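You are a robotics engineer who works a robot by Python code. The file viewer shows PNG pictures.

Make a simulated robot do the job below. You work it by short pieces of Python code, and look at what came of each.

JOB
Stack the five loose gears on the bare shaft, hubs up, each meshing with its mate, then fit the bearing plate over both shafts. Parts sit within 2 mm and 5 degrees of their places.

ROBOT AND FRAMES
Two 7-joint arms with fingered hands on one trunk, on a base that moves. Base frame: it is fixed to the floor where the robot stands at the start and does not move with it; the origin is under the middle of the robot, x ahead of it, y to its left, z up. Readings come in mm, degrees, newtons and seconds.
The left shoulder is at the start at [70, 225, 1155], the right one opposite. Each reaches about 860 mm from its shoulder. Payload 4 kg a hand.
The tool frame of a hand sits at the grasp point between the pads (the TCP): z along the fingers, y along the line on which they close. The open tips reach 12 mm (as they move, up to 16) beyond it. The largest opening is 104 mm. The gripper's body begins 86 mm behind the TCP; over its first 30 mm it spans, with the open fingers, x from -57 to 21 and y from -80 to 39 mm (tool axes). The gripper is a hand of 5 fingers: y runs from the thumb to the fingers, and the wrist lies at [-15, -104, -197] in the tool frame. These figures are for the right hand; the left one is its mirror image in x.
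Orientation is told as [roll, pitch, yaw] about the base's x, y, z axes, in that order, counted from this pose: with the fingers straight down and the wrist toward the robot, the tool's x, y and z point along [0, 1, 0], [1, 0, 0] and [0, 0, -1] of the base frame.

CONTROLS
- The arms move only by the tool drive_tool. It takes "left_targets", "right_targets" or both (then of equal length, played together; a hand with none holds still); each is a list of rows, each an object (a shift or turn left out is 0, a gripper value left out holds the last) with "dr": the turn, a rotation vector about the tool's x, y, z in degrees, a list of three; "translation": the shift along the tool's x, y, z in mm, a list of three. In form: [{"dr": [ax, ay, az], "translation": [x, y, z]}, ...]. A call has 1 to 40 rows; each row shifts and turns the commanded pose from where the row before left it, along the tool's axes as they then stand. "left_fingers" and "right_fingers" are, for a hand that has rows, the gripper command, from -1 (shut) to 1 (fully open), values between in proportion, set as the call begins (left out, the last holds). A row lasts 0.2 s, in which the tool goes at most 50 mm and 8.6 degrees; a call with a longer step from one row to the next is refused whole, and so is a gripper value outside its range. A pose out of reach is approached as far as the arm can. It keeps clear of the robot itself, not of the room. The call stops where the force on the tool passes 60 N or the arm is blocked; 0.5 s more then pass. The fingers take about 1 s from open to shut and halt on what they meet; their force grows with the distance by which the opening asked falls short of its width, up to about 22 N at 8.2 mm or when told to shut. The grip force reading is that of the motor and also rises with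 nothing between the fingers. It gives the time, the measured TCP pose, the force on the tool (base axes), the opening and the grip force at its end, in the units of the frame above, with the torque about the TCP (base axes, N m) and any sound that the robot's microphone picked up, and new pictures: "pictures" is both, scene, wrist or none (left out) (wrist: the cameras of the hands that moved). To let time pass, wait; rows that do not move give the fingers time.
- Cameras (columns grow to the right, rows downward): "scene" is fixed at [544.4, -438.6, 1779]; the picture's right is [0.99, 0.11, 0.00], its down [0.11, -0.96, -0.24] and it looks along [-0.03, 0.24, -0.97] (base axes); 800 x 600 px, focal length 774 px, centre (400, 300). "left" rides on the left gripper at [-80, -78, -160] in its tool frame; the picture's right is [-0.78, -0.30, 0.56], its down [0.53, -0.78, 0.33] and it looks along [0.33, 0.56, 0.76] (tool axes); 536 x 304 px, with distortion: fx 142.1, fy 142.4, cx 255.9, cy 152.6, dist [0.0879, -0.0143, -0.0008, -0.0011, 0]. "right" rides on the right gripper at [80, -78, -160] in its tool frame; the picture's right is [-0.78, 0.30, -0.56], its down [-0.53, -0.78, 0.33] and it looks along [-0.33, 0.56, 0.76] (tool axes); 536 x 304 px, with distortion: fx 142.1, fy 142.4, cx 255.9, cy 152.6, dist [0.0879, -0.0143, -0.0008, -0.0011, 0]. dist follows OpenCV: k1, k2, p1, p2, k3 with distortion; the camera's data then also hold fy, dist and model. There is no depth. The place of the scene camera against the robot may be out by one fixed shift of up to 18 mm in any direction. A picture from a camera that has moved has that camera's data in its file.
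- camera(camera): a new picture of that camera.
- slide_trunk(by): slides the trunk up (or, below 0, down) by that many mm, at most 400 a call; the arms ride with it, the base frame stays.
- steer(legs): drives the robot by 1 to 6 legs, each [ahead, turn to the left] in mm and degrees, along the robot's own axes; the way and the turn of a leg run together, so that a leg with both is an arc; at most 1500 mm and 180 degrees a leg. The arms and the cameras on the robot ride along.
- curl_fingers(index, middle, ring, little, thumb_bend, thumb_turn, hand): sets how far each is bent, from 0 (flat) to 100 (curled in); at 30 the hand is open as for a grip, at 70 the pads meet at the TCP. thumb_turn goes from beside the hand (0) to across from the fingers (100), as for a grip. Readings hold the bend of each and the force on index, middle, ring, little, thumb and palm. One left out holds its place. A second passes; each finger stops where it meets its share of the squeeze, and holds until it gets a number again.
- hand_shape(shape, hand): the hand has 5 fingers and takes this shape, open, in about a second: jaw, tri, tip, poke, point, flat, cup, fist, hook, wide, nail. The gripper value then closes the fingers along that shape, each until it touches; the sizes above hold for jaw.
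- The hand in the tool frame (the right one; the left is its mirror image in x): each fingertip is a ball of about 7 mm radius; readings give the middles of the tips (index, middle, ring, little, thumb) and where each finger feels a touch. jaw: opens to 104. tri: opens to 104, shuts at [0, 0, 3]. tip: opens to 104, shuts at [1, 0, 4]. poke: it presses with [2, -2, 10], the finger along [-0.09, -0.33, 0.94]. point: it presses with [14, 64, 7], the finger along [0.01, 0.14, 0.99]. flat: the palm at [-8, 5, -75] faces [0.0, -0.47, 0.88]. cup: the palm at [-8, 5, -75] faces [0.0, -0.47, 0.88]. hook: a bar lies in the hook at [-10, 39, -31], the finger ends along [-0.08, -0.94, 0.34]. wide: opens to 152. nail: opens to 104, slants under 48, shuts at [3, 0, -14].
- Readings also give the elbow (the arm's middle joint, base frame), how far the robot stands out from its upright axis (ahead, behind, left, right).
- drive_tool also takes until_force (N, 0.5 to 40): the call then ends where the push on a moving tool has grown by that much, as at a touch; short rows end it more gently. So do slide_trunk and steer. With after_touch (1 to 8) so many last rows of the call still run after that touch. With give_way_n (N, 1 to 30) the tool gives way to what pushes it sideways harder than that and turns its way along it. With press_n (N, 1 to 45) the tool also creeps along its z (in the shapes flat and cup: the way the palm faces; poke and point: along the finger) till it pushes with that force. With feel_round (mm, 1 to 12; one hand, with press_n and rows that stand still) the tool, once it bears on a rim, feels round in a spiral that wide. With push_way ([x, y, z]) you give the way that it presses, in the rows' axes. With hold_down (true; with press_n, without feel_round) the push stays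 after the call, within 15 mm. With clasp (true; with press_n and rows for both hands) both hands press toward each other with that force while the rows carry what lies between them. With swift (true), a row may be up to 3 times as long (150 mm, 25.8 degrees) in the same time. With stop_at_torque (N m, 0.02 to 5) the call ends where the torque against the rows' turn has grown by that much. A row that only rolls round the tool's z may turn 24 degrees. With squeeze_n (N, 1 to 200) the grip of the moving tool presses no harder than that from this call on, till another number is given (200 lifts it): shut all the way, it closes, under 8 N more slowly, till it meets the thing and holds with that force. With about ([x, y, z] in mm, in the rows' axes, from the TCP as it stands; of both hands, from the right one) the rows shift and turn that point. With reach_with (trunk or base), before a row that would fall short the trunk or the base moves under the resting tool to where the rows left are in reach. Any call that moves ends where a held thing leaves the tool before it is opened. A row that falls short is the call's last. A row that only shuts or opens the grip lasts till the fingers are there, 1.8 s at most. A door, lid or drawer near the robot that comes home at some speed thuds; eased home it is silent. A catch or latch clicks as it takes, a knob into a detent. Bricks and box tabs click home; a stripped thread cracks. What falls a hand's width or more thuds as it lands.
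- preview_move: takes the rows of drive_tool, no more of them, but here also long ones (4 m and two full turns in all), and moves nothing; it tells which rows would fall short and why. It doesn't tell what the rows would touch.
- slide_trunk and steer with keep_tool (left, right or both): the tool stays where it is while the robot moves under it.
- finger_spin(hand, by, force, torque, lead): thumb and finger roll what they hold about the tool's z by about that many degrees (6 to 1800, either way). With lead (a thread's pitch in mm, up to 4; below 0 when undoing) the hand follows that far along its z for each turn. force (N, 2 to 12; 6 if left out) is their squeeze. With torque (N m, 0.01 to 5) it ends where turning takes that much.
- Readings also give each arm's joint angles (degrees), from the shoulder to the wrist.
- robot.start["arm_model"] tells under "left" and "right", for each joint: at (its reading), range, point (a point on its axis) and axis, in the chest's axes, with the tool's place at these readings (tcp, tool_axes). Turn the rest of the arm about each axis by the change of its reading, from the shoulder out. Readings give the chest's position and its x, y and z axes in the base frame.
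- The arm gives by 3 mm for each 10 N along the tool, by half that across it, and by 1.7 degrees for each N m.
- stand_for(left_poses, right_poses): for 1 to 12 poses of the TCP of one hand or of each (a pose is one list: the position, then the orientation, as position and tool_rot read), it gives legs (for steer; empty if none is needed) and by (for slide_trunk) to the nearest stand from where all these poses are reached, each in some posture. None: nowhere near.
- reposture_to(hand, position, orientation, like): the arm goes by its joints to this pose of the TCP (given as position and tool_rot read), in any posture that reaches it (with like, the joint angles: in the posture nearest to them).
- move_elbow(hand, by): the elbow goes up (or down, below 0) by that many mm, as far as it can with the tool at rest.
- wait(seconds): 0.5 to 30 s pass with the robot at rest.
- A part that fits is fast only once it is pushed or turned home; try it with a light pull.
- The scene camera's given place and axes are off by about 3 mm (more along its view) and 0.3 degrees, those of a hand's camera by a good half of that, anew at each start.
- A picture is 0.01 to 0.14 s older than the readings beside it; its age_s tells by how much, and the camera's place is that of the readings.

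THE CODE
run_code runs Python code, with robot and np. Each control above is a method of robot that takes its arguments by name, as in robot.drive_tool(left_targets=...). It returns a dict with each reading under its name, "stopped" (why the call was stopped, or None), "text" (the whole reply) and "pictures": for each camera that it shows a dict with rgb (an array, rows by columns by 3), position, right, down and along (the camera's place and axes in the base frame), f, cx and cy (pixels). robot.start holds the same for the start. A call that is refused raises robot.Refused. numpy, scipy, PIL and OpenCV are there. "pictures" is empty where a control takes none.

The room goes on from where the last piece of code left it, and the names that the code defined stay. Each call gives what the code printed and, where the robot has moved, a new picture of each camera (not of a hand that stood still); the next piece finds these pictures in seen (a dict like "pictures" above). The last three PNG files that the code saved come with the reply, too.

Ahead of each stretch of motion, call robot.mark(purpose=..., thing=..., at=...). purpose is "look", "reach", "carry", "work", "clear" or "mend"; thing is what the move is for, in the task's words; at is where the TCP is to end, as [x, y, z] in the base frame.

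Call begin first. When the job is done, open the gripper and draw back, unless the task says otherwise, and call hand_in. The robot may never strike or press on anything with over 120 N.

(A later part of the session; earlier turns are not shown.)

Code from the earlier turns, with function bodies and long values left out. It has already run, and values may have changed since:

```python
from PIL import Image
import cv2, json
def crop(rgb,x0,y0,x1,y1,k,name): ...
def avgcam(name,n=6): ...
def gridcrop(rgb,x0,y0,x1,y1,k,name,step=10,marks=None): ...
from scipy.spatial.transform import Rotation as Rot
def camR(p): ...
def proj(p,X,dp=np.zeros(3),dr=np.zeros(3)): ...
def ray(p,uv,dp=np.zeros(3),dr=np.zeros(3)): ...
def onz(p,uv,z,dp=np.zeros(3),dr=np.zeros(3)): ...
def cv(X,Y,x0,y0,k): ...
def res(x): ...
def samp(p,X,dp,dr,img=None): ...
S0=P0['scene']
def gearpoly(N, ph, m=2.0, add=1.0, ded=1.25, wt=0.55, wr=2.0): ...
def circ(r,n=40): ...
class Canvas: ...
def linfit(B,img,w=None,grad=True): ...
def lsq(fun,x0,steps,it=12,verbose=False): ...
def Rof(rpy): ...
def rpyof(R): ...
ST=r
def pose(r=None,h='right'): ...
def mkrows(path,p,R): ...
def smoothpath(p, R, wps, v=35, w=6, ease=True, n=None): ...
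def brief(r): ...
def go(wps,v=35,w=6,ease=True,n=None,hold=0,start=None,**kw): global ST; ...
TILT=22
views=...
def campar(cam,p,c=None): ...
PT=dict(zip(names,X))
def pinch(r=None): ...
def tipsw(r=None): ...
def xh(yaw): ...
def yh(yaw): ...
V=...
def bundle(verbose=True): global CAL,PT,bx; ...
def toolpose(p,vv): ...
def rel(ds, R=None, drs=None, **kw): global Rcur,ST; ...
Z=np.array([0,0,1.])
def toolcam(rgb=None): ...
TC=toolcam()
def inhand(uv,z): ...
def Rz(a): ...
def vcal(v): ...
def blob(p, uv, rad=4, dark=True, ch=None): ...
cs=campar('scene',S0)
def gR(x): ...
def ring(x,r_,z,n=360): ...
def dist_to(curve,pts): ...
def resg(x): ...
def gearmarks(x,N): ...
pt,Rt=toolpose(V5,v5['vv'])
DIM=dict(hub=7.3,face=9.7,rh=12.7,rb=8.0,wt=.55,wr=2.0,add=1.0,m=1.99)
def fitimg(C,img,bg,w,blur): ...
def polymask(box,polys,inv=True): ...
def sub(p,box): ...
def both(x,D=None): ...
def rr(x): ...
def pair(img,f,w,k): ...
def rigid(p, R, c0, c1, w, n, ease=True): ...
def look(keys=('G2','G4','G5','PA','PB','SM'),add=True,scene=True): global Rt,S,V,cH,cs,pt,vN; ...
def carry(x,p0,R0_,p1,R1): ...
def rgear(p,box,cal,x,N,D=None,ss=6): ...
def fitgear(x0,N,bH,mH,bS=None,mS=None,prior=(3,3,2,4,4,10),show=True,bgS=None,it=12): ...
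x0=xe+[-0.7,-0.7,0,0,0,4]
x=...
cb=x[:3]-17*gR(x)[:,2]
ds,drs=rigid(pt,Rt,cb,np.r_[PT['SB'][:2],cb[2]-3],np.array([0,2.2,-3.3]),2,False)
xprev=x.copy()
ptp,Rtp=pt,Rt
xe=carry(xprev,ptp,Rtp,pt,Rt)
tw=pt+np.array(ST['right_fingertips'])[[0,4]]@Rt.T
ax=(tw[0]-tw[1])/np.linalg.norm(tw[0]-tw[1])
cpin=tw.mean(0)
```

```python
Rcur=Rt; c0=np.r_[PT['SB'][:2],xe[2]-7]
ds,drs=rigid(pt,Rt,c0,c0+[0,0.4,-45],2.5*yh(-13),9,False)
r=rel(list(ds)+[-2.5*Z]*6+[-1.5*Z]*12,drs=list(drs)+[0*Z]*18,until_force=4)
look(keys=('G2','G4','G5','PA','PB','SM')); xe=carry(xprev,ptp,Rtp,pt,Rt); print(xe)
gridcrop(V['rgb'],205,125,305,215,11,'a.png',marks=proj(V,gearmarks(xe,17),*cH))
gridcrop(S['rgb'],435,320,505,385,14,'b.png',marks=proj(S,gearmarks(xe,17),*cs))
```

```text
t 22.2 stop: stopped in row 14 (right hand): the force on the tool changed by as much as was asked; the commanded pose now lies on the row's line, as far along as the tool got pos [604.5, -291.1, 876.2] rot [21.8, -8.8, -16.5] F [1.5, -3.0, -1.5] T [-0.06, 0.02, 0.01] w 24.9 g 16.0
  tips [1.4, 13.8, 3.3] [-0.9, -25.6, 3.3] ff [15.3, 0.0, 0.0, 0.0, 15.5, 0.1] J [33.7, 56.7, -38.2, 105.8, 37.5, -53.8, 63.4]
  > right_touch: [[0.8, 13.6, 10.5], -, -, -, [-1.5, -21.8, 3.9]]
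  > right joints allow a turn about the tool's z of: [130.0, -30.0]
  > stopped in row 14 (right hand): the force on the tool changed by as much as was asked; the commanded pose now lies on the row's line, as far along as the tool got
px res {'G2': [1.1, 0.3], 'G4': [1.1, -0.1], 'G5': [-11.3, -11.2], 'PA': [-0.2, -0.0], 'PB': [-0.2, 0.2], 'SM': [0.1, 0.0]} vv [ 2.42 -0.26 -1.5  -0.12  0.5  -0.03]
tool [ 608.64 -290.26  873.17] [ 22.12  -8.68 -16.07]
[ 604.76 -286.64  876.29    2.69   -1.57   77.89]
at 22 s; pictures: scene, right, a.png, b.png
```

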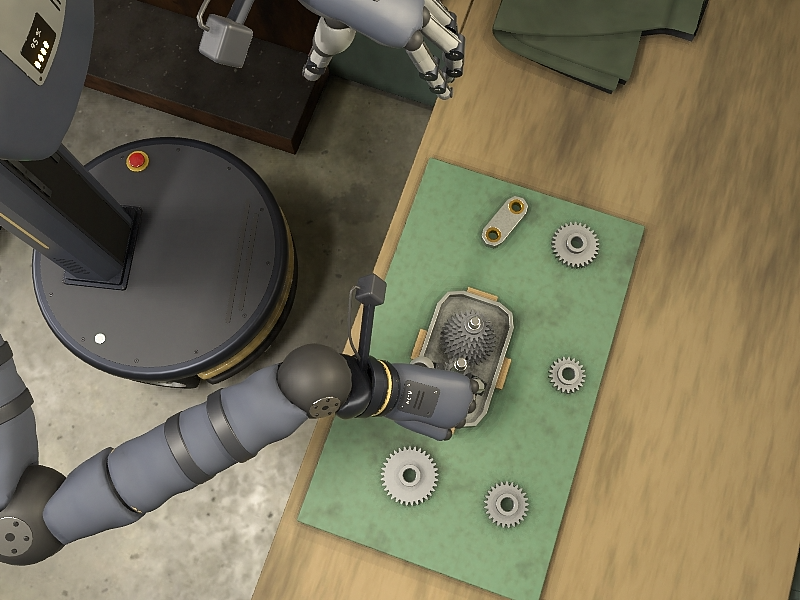

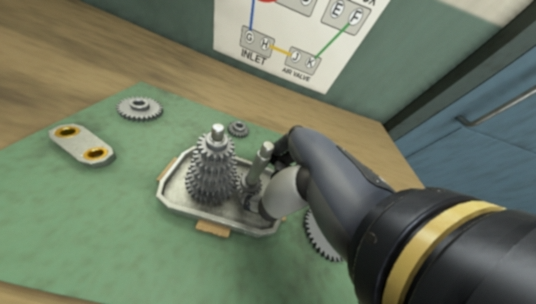

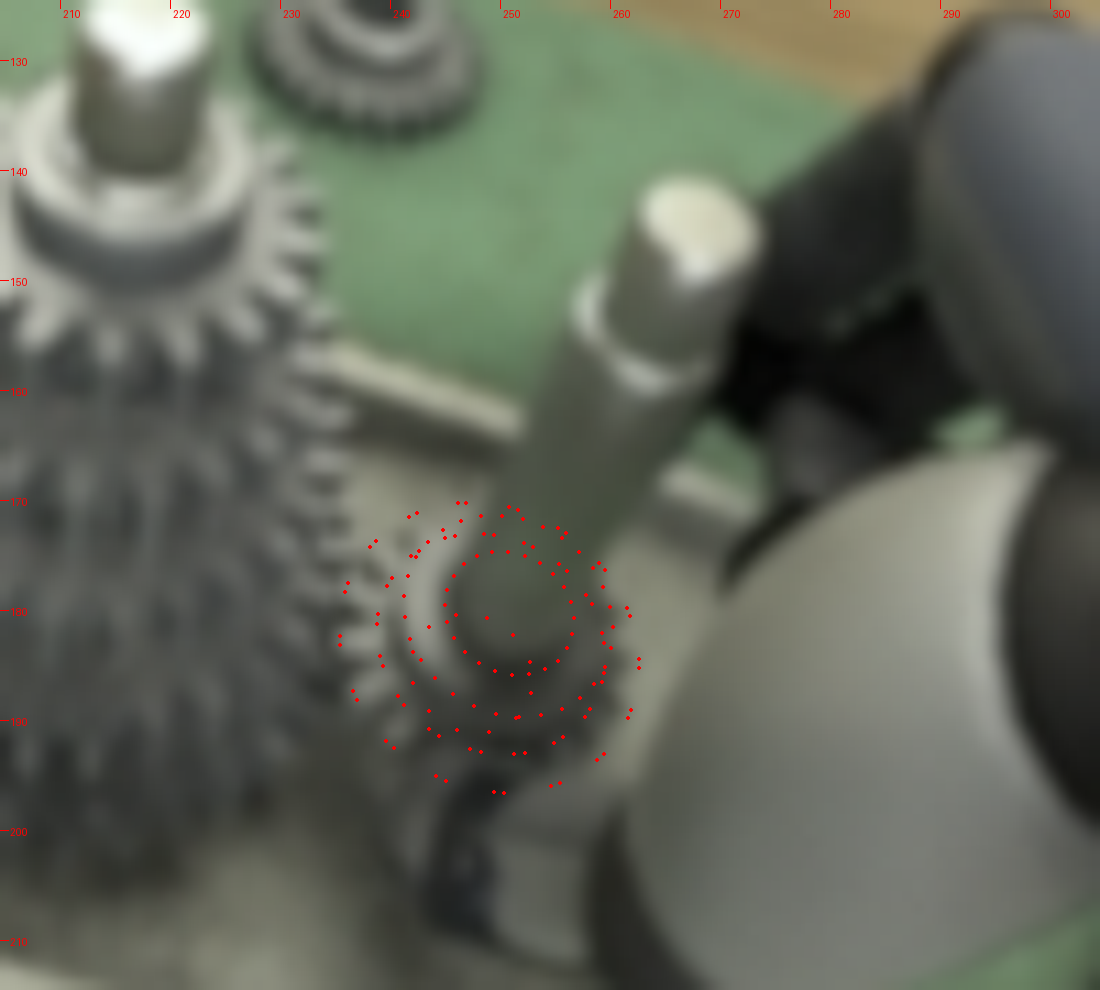

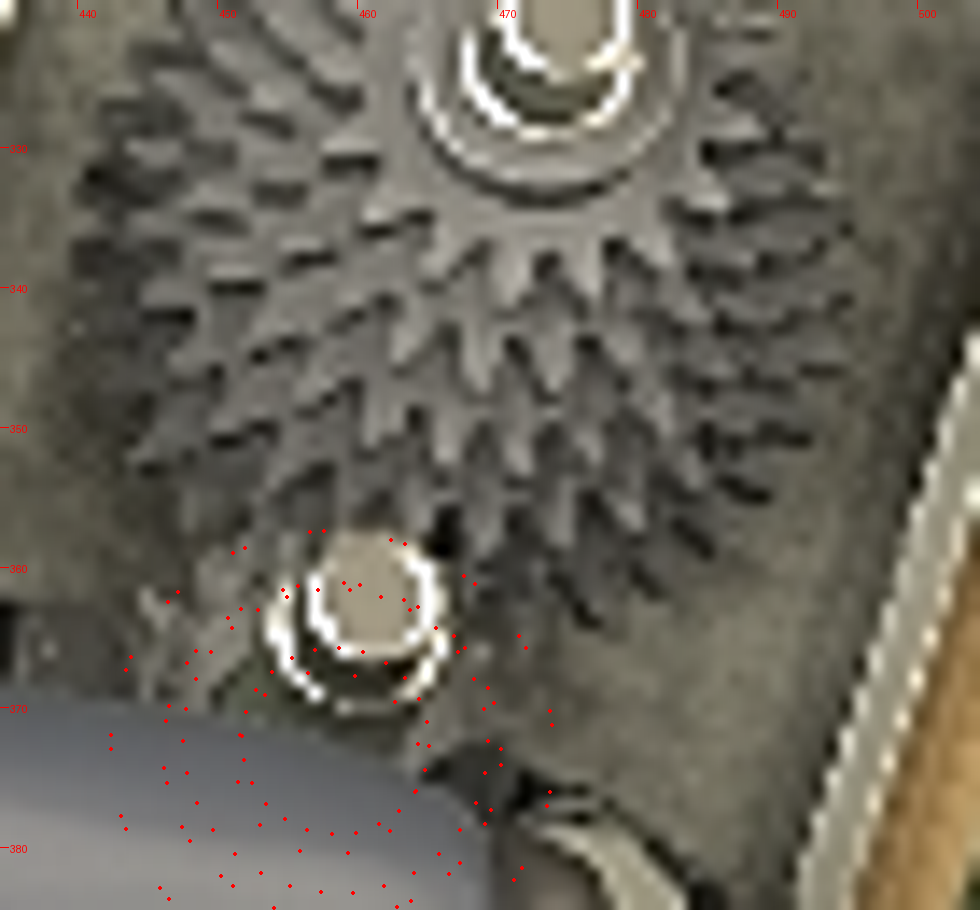

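```python
views.pop()
look(keys=('G2','G4','PA','PB','SM'),add=False)
vN['o']['SB']=np.array(cv(699,221,205,125,11)); vN['o']['SM']=blob(V,vN['o']['SM'],8,False); views.append(vN); print(vN['o'])
bundle()
pt,Rt=toolpose(V,vN['vv']); cH=vcal(vN); cs=campar('scene',S0); print(pt,rpyof(Rt))
xe=carry(xprev,ptp,Rtp,pt,Rt); print(xe)
r=robot.wait(seconds=0.5); brief(r)
gridcrop(np.clip(V['rgb']*1.7,0,255).astype(np.uint8),215,155,275,210,18,'a.png',marks=proj(V,gearmarks(xe,17),*cH))
gridcrop(np.clip(V['rgb']*1.7,0,255).astype(np.uint8),215,155,275,210,18,'b.png')
```

```text
px res {'G2': [-0.0, 0.1], 'G4': [0.3, -0.0], 'PA': [-0.2, -0.0], 'PB': [0.1, -0.0], 'SM': [-0.1, -0.0]} vv [-0.3   0.73  0.94  0.02 -0.05 -0.19]
tool [ 605.55 -291.03  875.84] [ 21.81  -8.77 -16.52]
{'G2': array([239.03, 125.07]), 'G4': array([138.35, 102.88]), 'PA': array([ 67.29, 131.8 ]), 'PB': array([ 95.51, 153.36]), 'SM': array([217.75, 127.05]), 'SB': array([268.05, 144.59])}
G1 [ 539.73 -163.15  851.06] +- [1.26 1.23 1.16]
G2 [ 739.75 -269.21  851.11] +- [1.32 1.21 1.18]
G3 [ 676.27 -432.11  851.21] +- [1.37 1.38 1.19]
G4 [741.26 -98.42 851.06] +- [1.31 1.21 1.18]
G5 [ 558.38 -411.14  851.  ] +- [1.33 1.39 1.18]
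PA [661.71 -55.78 845.31] +- [1.29 1.23 1.23]
PB [634.76 -97.51 845.34] +- [1.27 1.21 1.23]
SM [ 613.67 -238.46  947.68] +- [1.2  1.17 1.06]
SB [ 602.61 -286.88  947.63] +- [1.22 1.2  1.06]
[[ 8.45 -0.07 15.01 -0.22  0.05 -0.35]
 [ 2.13  0.28  1.83  0.21 -0.07 -0.11]
 [-0.2  -0.43 -0.7   0.08 -0.1  -0.07]] cost 35.77746158027328 d 49.66607933068557 ang 77.13530894621505
right [ 0.31  0.53 -0.6   0.04 -0.01  0.05] {'G2': [0.0, 0.1], 'G4': [0.1, 0.1], 'G5': [0.0, -0.1], 'PA': [-0.1, -0.1], 'PB': [0.1, 0.0], 'SM': [-0.0, 0.1]}
right [ 0.12  1.27 -0.01  0.03  0.02 -0.05] {'G2': [0.2, 0.0], 'G4': [0.1, 0.0], 'G5': [0.1, -0.1], 'PA': [-0.1, -0.0], 'PB': [-0.0, -0.0], 'SM': [-0.2, 0.1]}
right [-0.39  0.62  0.7   0.   -0.03 -0.19] {'G2': [0.0, 0.0], 'G4': [0.2, -0.1], 'PA': [-0.2, -0.0], 'PB': [0.1, -0.0], 'SM': [0.1, -0.1], 'SB': [-0.2, 0.1]}
[ 605.5  -291.07  875.61] [ 21.83  -8.77 -16.5 ]
[ 601.64 -287.39  878.71    2.36   -1.6    77.42]
t 22.7 stop: None pos [604.5, -290.9, 876.3] rot [22.4, -8.9, -16.6] F [1.0, -3.8, -1.5] T [-0.03, -0.03, 0.02] w 24.9 g 15.7
  tips [1.4, 13.8, 3.3] [-1.8, -25.5, 3.3] ff [15.1, 0.1, 0.1, 0.0, 15.6, 0.0] J [33.3, 56.8, -37.9, 105.8, 37.5, -53.2, 63.6]
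  > left_mean force: [-0.01, -0.11, 0.13]
  > right_mean force: [0.79, -3.48, -1.93]
  > right_touch: [[1.2, 13.9, 9.4], -, -, -, [-1.1, -21.5, 4.5]]
at 23 s; pictures: scene, a.png, b.png
```

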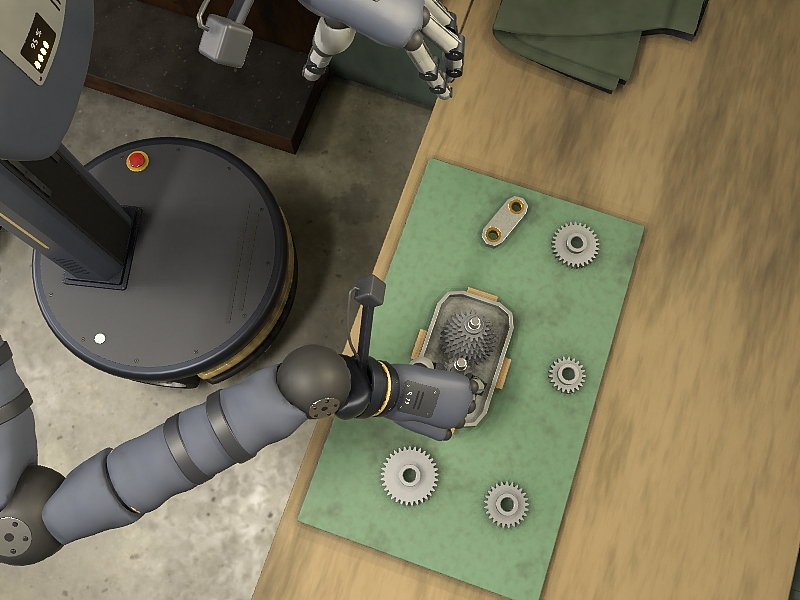

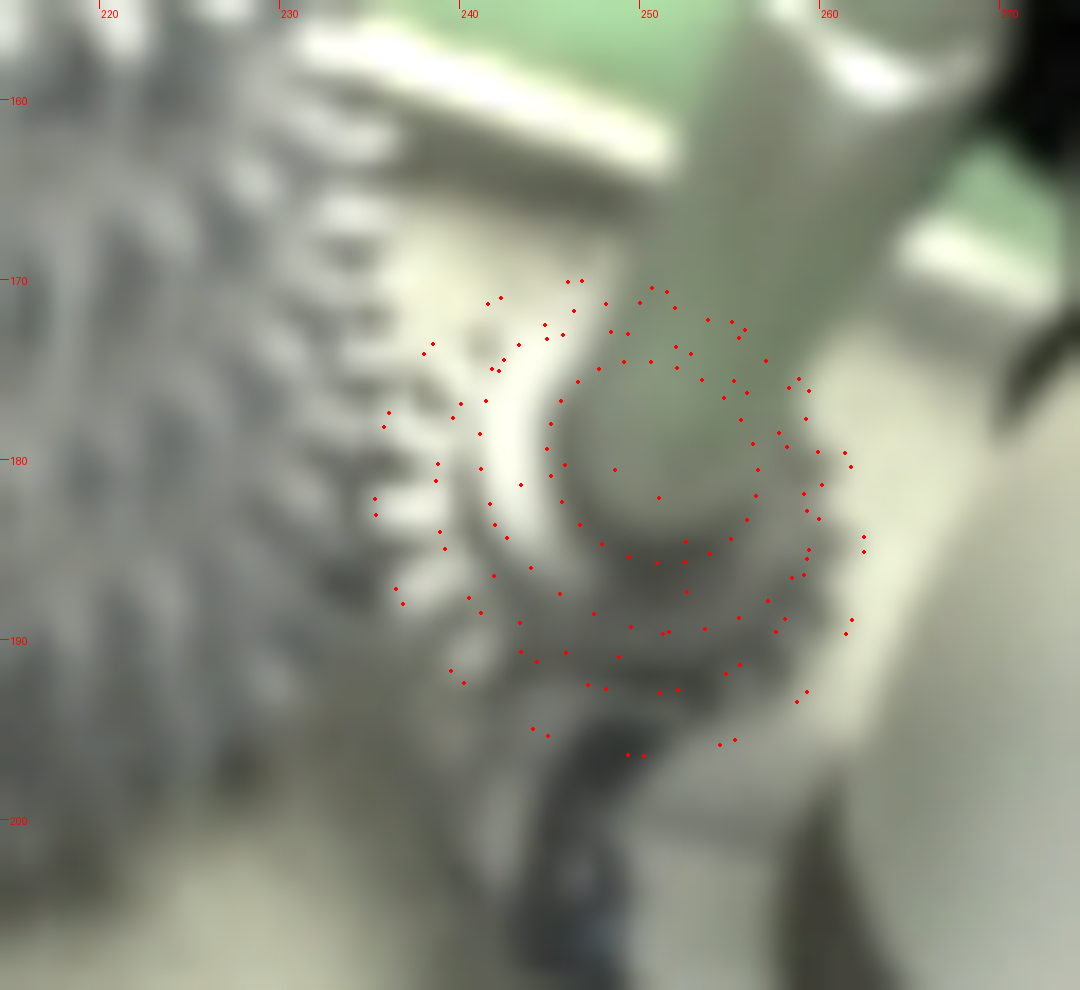

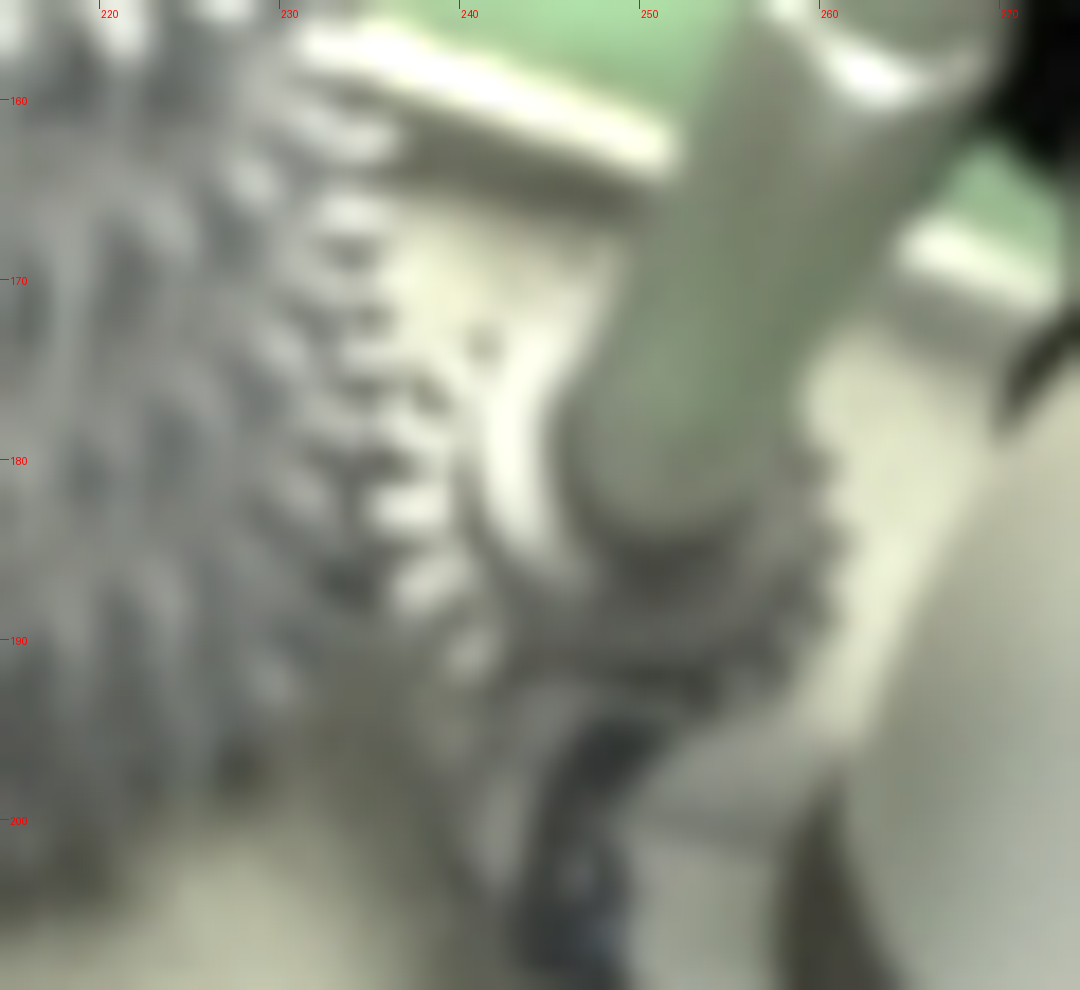

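```python
Rcur=Rt
r=rel([np.array([0.15,-0.6,-1.2])]+[-1.5*Z]*13+[0*Z]*2,until_force=6)
look(keys=('G2','G4','PA','PB'),add=False); xe=carry(xprev,ptp,Rtp,pt,Rt); print(xe)
gridcrop(np.clip(V['rgb']*1.5,0,255).astype(np.uint8),205,125,305,215,11,'a.png',marks=proj(V,gearmarks(xe,17),*cH))
gridcrop(S['rgb'],435,320,505,385,14,'b.png')
```

```text
t 26.2 stop: stopped in row 15 (right hand): the force on the tool changed by as much as was asked; the commanded pose now lies on the row's line, as far along as the tool got pos [606.1, -291.2, 862.0] rot [22.4, -8.8, -16.6] F [-1.8, -1.3, 1.7] T [-0.01, 0.04, 0.03] w 25.3 g 15.4
  tips [1.3, 12.7, 3.4] [-0.7, -25.8, 2.2] ff [14.3, 0.1, 0.1, 0.0, 17.7, 0.0] J [32.0, 56.1, -38.2, 104.3, 36.5, -51.3, 63.4]
  > right_touch: [[0.9, 13.9, 10.5], -, -, -, [0.2, -23.6, 4.0]]
  > right joints allow a turn about the tool's z of: [140.0, -30.0]
  > stopped in row 15 (right hand): the force on the tool changed by as much as was asked; the commanded pose now lies on the row's line, as far along as the tool got
px res {'G2': [-0.1, -0.0], 'G4': [0.2, 0.0], 'PA': [-0.2, 0.0], 'PB': [0.2, -0.0]} vv [ 0.92 -0.32  0.18  0.01 -0.03 -0.13]
tool [ 606.28 -291.74  861.59] [ 22.36  -8.85 -16.53]
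[ 602.41 -288.09  864.71    2.85   -1.81   77.47]
at 26 s; pictures: scene, right, a.png, b.png
```

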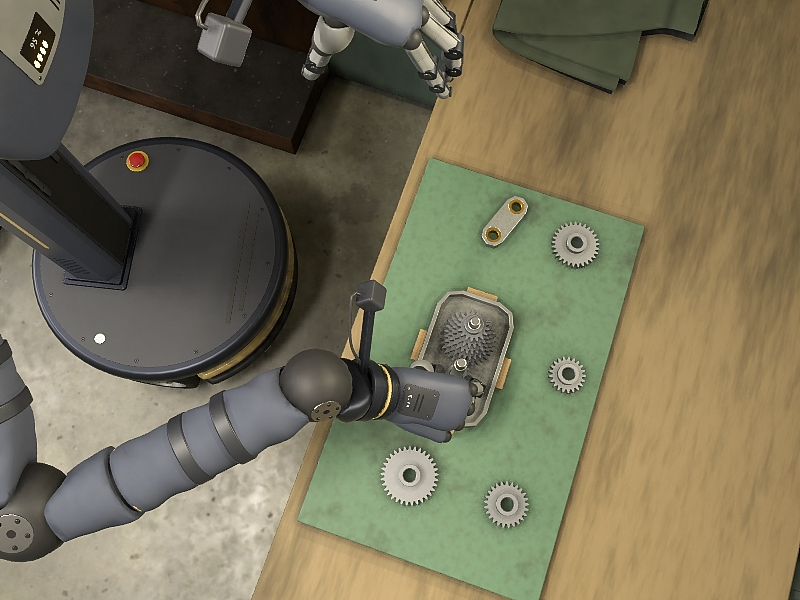

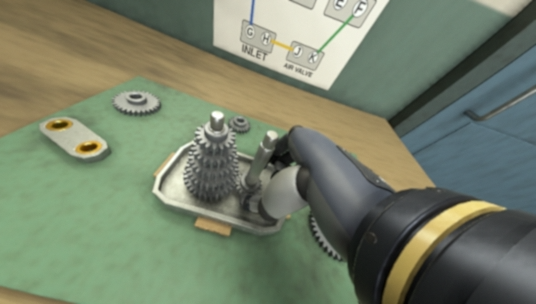

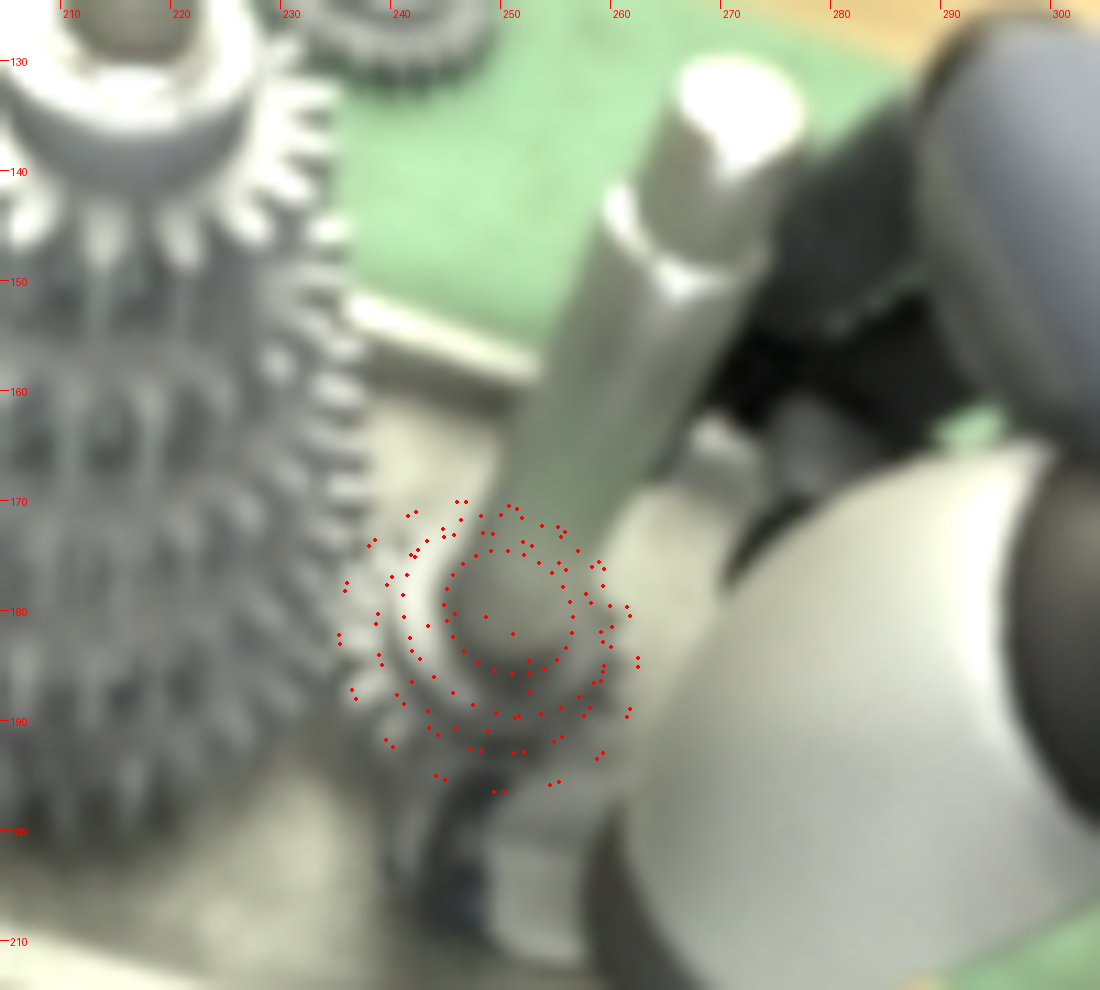

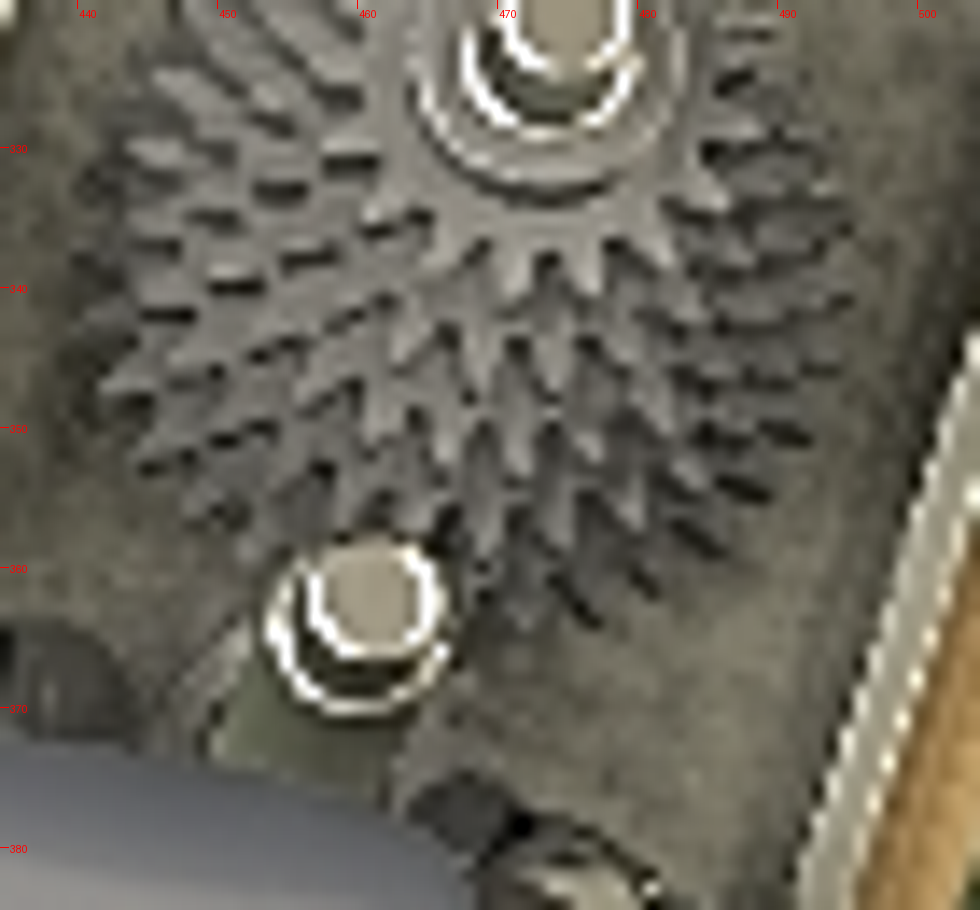

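```python
robot.mark(purpose="clear",thing="smallest gear (17 teeth)",at=[597,-320,905])
Rcur=Rt; p0=pt.copy()
r=rel([0*Z,0*Z,0*Z,2*Z,6*Z,10*Z-2*xh(-13)],right_fingers=0.0)
p0=p0+18*Z-2*xh(-13)
PC=np.array([0.4,-0.6,3.3])      # pinch centre in the tool frame
yaw=-19.2; Rg=Rof([TILT,-0.3,yaw])
tgt=np.r_[PT['G2'][:2],862]-2.2*xh(yaw)-Rg@PC; print(tgt)
robot.mark(purpose="reach",thing="gear with 21 teeth",at=[float(tgt[0]),float(tgt[1]),844])
a=p0+22*Z-30*xh(-13)
r=go([(a,Rcur),(a+75*yh(-13)+8*Z,Rof([TILT,-4,-18])),(tgt+[-6,-12,18],Rg),(tgt,Rg)],v=26,start=(p0,Rcur),hold=1)
Rcur=Rg
look(keys=('G2','G4','PA','PB'),add=False)
gridcrop(S['rgb'],425,300,515,400,10,'b.png')
gridcrop(V['rgb'],215,140,295,225,12,'c.png',marks=list(proj(TC,np.array(ST['right_fingertips']),*campar('right',TC)))+list(proj(V,PT['G2'],*cH)))
```

```text
t 28.6 stop: None pos [606.6, -293.7, 880.0] rot [22.4, -8.9, -16.6] F [0.9, 0.4, -1.0] T [-0.02, 0.01, 0.03] w 52.4 g 0.2
  tips [0.0, 33.3, 3.9] [-0.1, -34.6, 3.2] ff [0.1, 0.0, 0.0, 0.0, 0.0, 0.0] J [33.4, 57.1, -37.5, 105.6, 38.3, -53.2, 62.9]
  > right joints allow a turn about the tool's z of: [140.0, -30.0]
[ 739.05 -273.    864.91]
t 31.6 stop: None pos [740.8, -271.6, 864.6] rot [22.1, -0.4, -19.3] F [-0.9, -0.2, 0.4] T [-0.01, 0.0, -0.02] w 52.4 g 0.0
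  tips [0.0, 33.3, 3.9] [-0.1, -34.6, 3.2] ff [0.1, 0.1, 0.1, 0.0, 0.1, 0.0] J [55.2, 33.4, -43.1, 65.4, 45.0, -56.8, 45.6]
  > right joints allow a turn about the tool's z of: [70.0, -60.0]
code22:10: RuntimeWarning: invalid value encountered in divide
  uv=uv+np.array([(w*xx).sum(),(w*yy).sum()])/w.sum()
Traceback (most recent call last):
  File "code31", line 13, in <module>
    look(keys=('G2','G4','PA','PB'),add=False)
    ~~~~^^^^^^^^^^^^^^^^^^^^^^^^^^^^^^^^^^^^^^
  File "code24", line 24, in look
    s_=least_squares(res,np.zeros(6),loss='soft_l1',f_scale=1.5); vN['vv']=s_.x
ValueError: Residuals are not finite in the initial point.
at 32 s; pictures: scene, right
```

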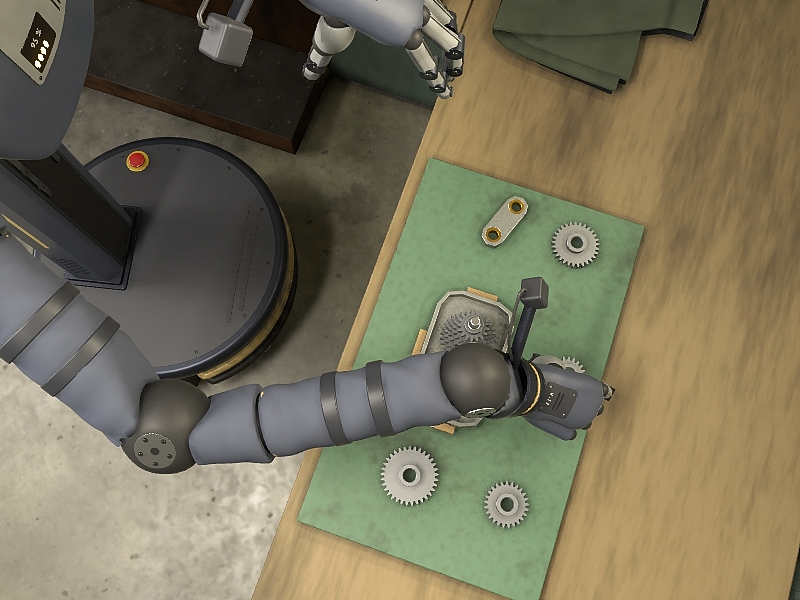

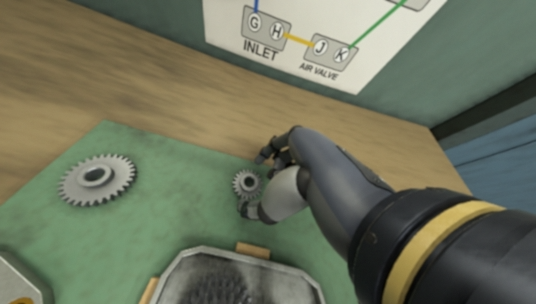

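```python
look(keys=('G2','G4'),add=False)
def offs(n,yaw):
    c=pt+Rt@pinch(); c2=pt+Rt@PC; g=onz(V,vN['o'][n],PT[n][2],*cH)
    print('gear from pinch (x,y,z): read tips',(g-c)@xh(yaw),(g-c)@yh(yaw),(g-c)[2],' nominal',(g-c2)@xh(yaw),(g-c2)@yh(yaw)); return g-(c+c2)/2
d=offs('G2',-19.2)
gridcrop(V['rgb'],215,140,295,225,12,'c.png',marks=list(proj(TC,np.array(ST['right_fingertips']),*campar('right',TC)))+list(proj(V,gearmarks(np.r_[PT['G2'],0,0,70.8],21),*cH)))
```

```text
px res {'G2': [0.0, 0.3], 'G4': [0.0, -0.1]} vv [-0.13 -0.25 -0.11  0.01 -0.1  -0.16]
tool [ 739.18 -272.47  863.73] [ 22.09  -0.35 -19.3 ]
gear from pinch (x,y,z): read tips 2.1429631105739273 0.5329355706390865 -9.312877611721433  nominal 1.8200668796948645 0.4847867395665515
at 32 s; pictures: c.png
```

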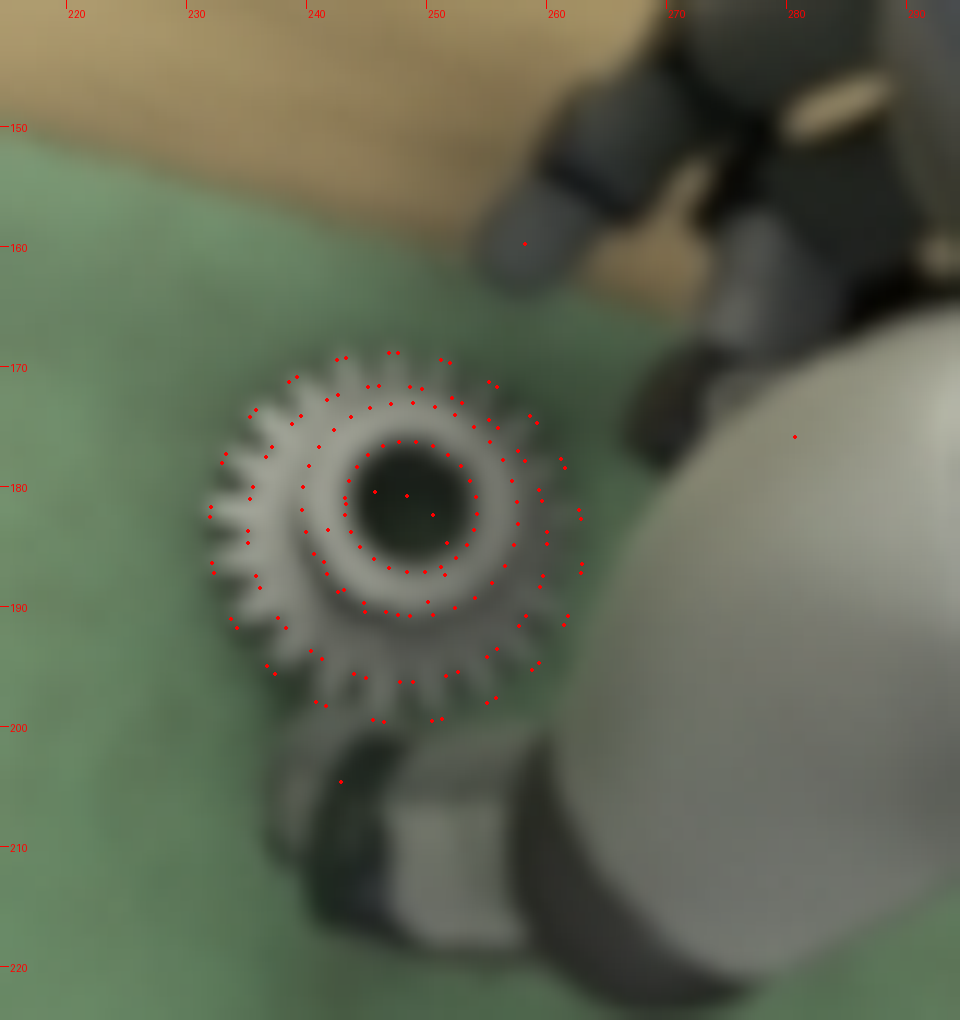

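```python
Rcur=Rt; lat=0.5*yh(-19.2)-0.1*xh(-19.2)
r=rel([lat-4*Z,-5*Z,-4*Z,-2.5*Z]+[-1*Z]*10,until_force=4.5)
look(keys=('G2','G4'),add=False,scene=False); d=offs('G2',-19.2)
gridcrop(V['rgb'],215,140,295,225,12,'c.png',marks=list(proj(TC,np.array(ST['right_fingertips']),*campar('right',TC)))+list(proj(V,gearmarks(np.r_[PT['G2'],0,0,70.8],21),*cH)))
```

```text
t 34.7 stop: stopped in row 13 (right hand): the force on the tool changed by as much as was asked; the commanded pose now lies on the row's line, as far along as the tool got pos [740.2, -272.2, 843.5] rot [22.1, -0.4, -19.3] F [0.2, 1.0, 0.5] T [0.0, 0.0, -0.01] w 51.9 g 0.0
  tips [0.0, 33.3, 3.9] [-0.1, -34.6, 3.2] ff [0.0, 0.0, 0.1, 0.0, 0.7, 0.1] J [54.6, 33.1, -44.7, 63.4, 45.5, -53.8, 45.4]
  > right_touch: [-, -, -, -, [-5.6, -36.9, 11.5]]
  > right joints allow a turn about the tool's z of: [70.0, -60.0]
  > stopped in row 13 (right hand): the force on the tool changed by as much as was asked; the commanded pose now lies on the row's line, as far along as the tool got
px res {'G2': [0.1, 0.2], 'G4': [-0.0, -0.1]} vv [-0.11  0.6   0.57 -0.01  0.01 -0.17]
tool [ 739.58 -273.31  844.07] [ 22.2   -0.34 -19.32]
gear from pinch (x,y,z): read tips 2.8341507535213335 -0.3644693792535859 10.35008966407679  nominal 2.5120350516584007 -0.4127749729894037
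at 35 s; pictures: scene, right, c.png
```

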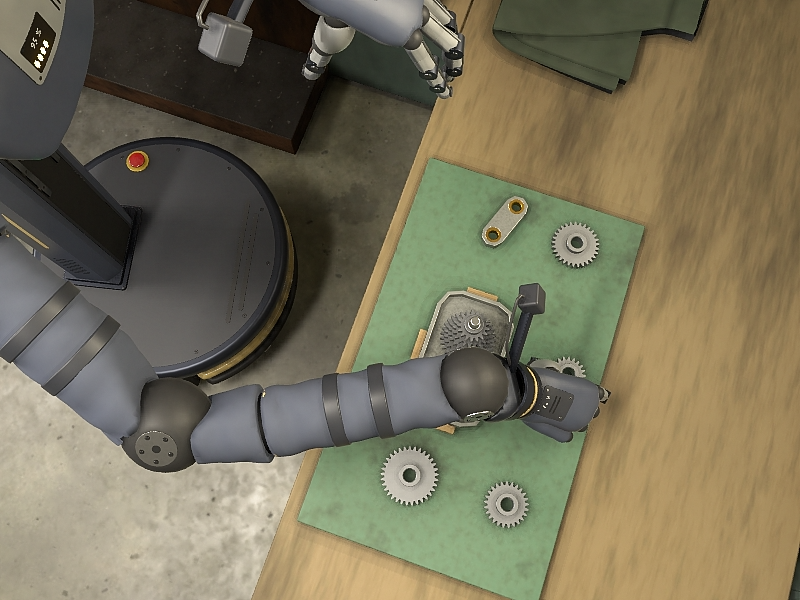

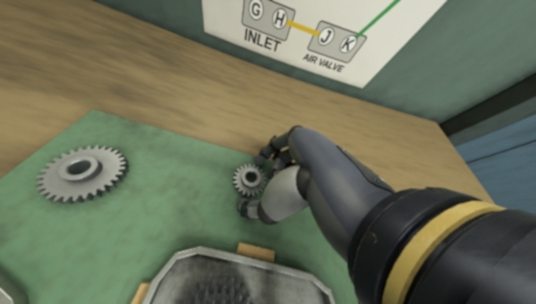

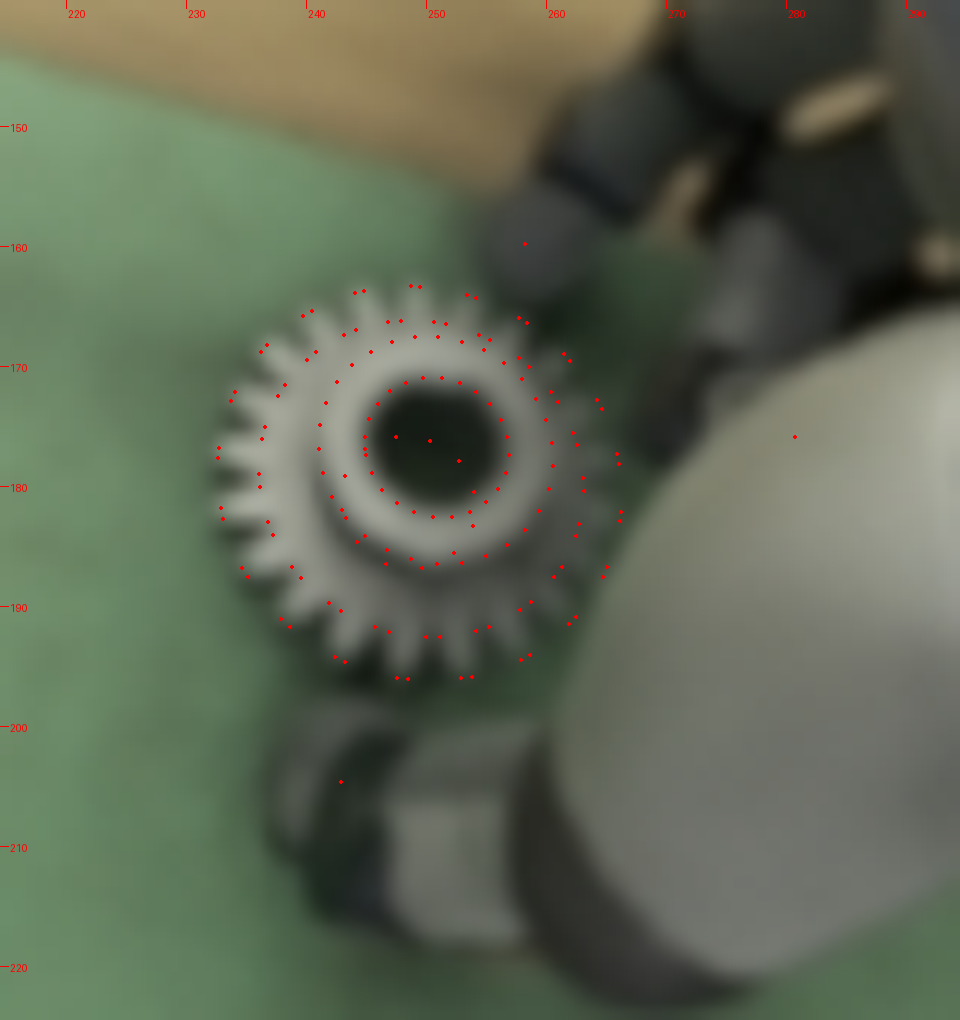

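```python
Rcur=Rt
down=lambda: (Rcur.T@(-Z)).tolist()
r=rel([0*Z]*4,press_n=6,push_way=down()); print(tipsw()[[0,4]])
```

```text
t 35.7 stop: None pos [740.2, -272.1, 843.2] rot [22.2, -0.4, -19.3] F [-0.2, -1.4, 5.8] T [0.08, 0.19, 0.08] w 51.9 g 0.1
  tips [0.0, 33.3, 3.9] [-0.1, -34.6, 3.2] ff [0.0, 0.0, 0.0, 0.0, 5.9, 0.0] J [54.6, 33.0, -44.7, 63.1, 45.6, -53.7, 45.2]
  > left_mean force: [0.0, -0.17, -0.23]
  > right_mean force: [0.19, -0.67, 4.31]
  > right_touch: [-, -, -, -, [-5.1, -36.5, 12.2]]
  > right joints allow a turn about the tool's z of: [70.0, -60.0]
[[ 772.14 -281.72  839.82]
 [ 707.93 -259.62  839.96]]
at 36 s; pictures: scene
```

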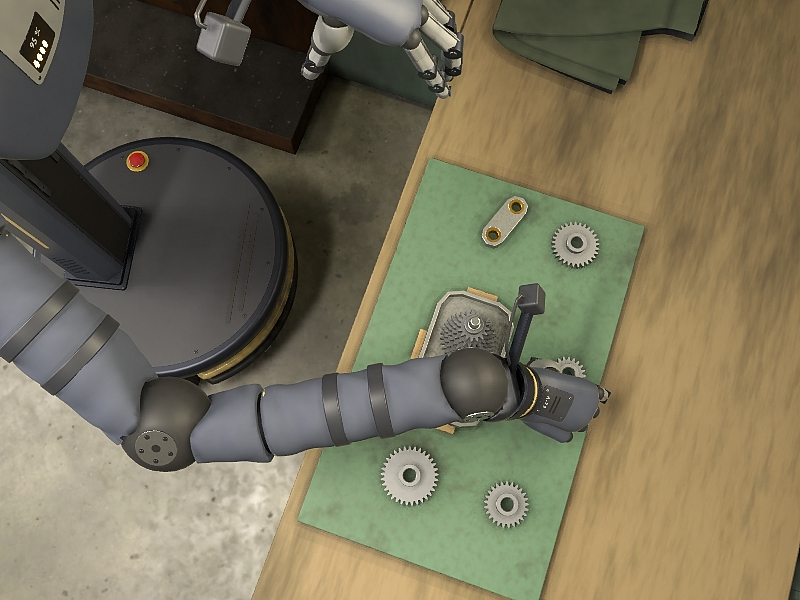

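```python
tn=pt+Rt@np.array([-5.3,-36.6,11.8])
ds,drs=rigid(pt,Rt,tn,tn,-1.2*xh(-19.2)*-1,2,False)
print(Rot.from_rotvec(np.sum(drs,0),degrees=True).apply(yh(-19.2)))
r=rel(list(ds)+[0*Z],drs=list(drs)+[0*Z],press_n=5,push_way=down())
```

```text
[ 0.94 -0.33 -0.02]
t 36.6 stop: None pos [739.9, -274.1, 844.3] rot [22.1, 0.6, -19.3] F [1.7, 0.9, 4.5] T [-0.03, 0.0, 0.04] w 52.0 g 0.0
  tips [0.0, 33.3, 3.9] [-0.1, -34.6, 3.2] ff [2.1, 0.0, 0.0, 0.0, 2.5, 0.0] J [55.1, 32.6, -44.7, 62.1, 46.3, -54.5, 44.5]
  > right_touch: [[-5.8, 34.9, 11.2], -, -, -, [-5.2, -37.8, 10.6]]
  > right joints allow a turn about the tool's z of: [70.0, -60.0]
at 37 s; pictures: scene
```

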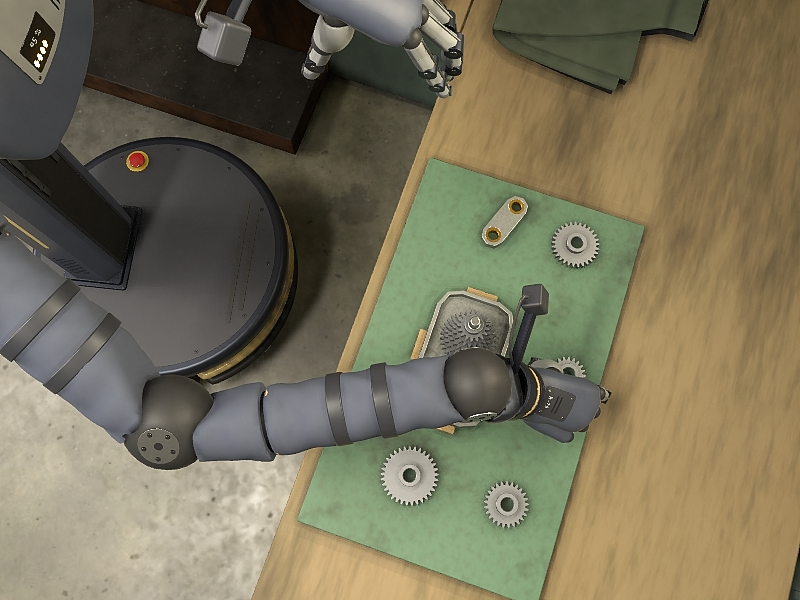

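```python
r=rel([0*Z]*5,right_fingers=-1,squeeze_n=9,press_n=4,push_way=down())
look(keys=('G4',),add=False,scene=False)
gridcrop(V['rgb'],215,140,295,225,12,'c.png',marks=list(proj(TC,np.array(ST['right_fingertips']),*campar('right',TC)))+list(proj(V,gearmarks(np.r_[PT['G2'],0,0,70.8],21),*cH)))
```

```text
t 38.1 stop: None pos [739.9, -274.4, 844.4] rot [22.1, 0.5, -19.3] F [0.4, 0.2, 4.0] T [0.02, -0.05, 0.01] w 41.0 g 8.7
  tips [-0.8, 28.2, 3.9] [1.2, -26.8, 3.2] ff [8.7, 0.1, 0.0, 0.0, 7.3, 0.1] J [55.1, 32.7, -44.7, 62.3, 46.3, -54.5, 44.5]
  > left_mean force: [-0.19, -0.13, 0.12]
  > right_mean force: [0.54, -0.26, 4.36]
  > right_touch: [[-1.6, 25.1, 5.7], -, -, -, [-0.1, -23.0, 5.0]]
  > right joints allow a turn about the tool's z of: [70.0, -60.0]
px res {'G4': [-0.0, 0.0]} vv [-0.14 -0.33  0.55 -0.05 -0.   -0.08]
tool [ 739.77 -273.54  844.1 ] [ 22.03   0.53 -19.23]
at 38 s; pictures: scene, right, c.png
```

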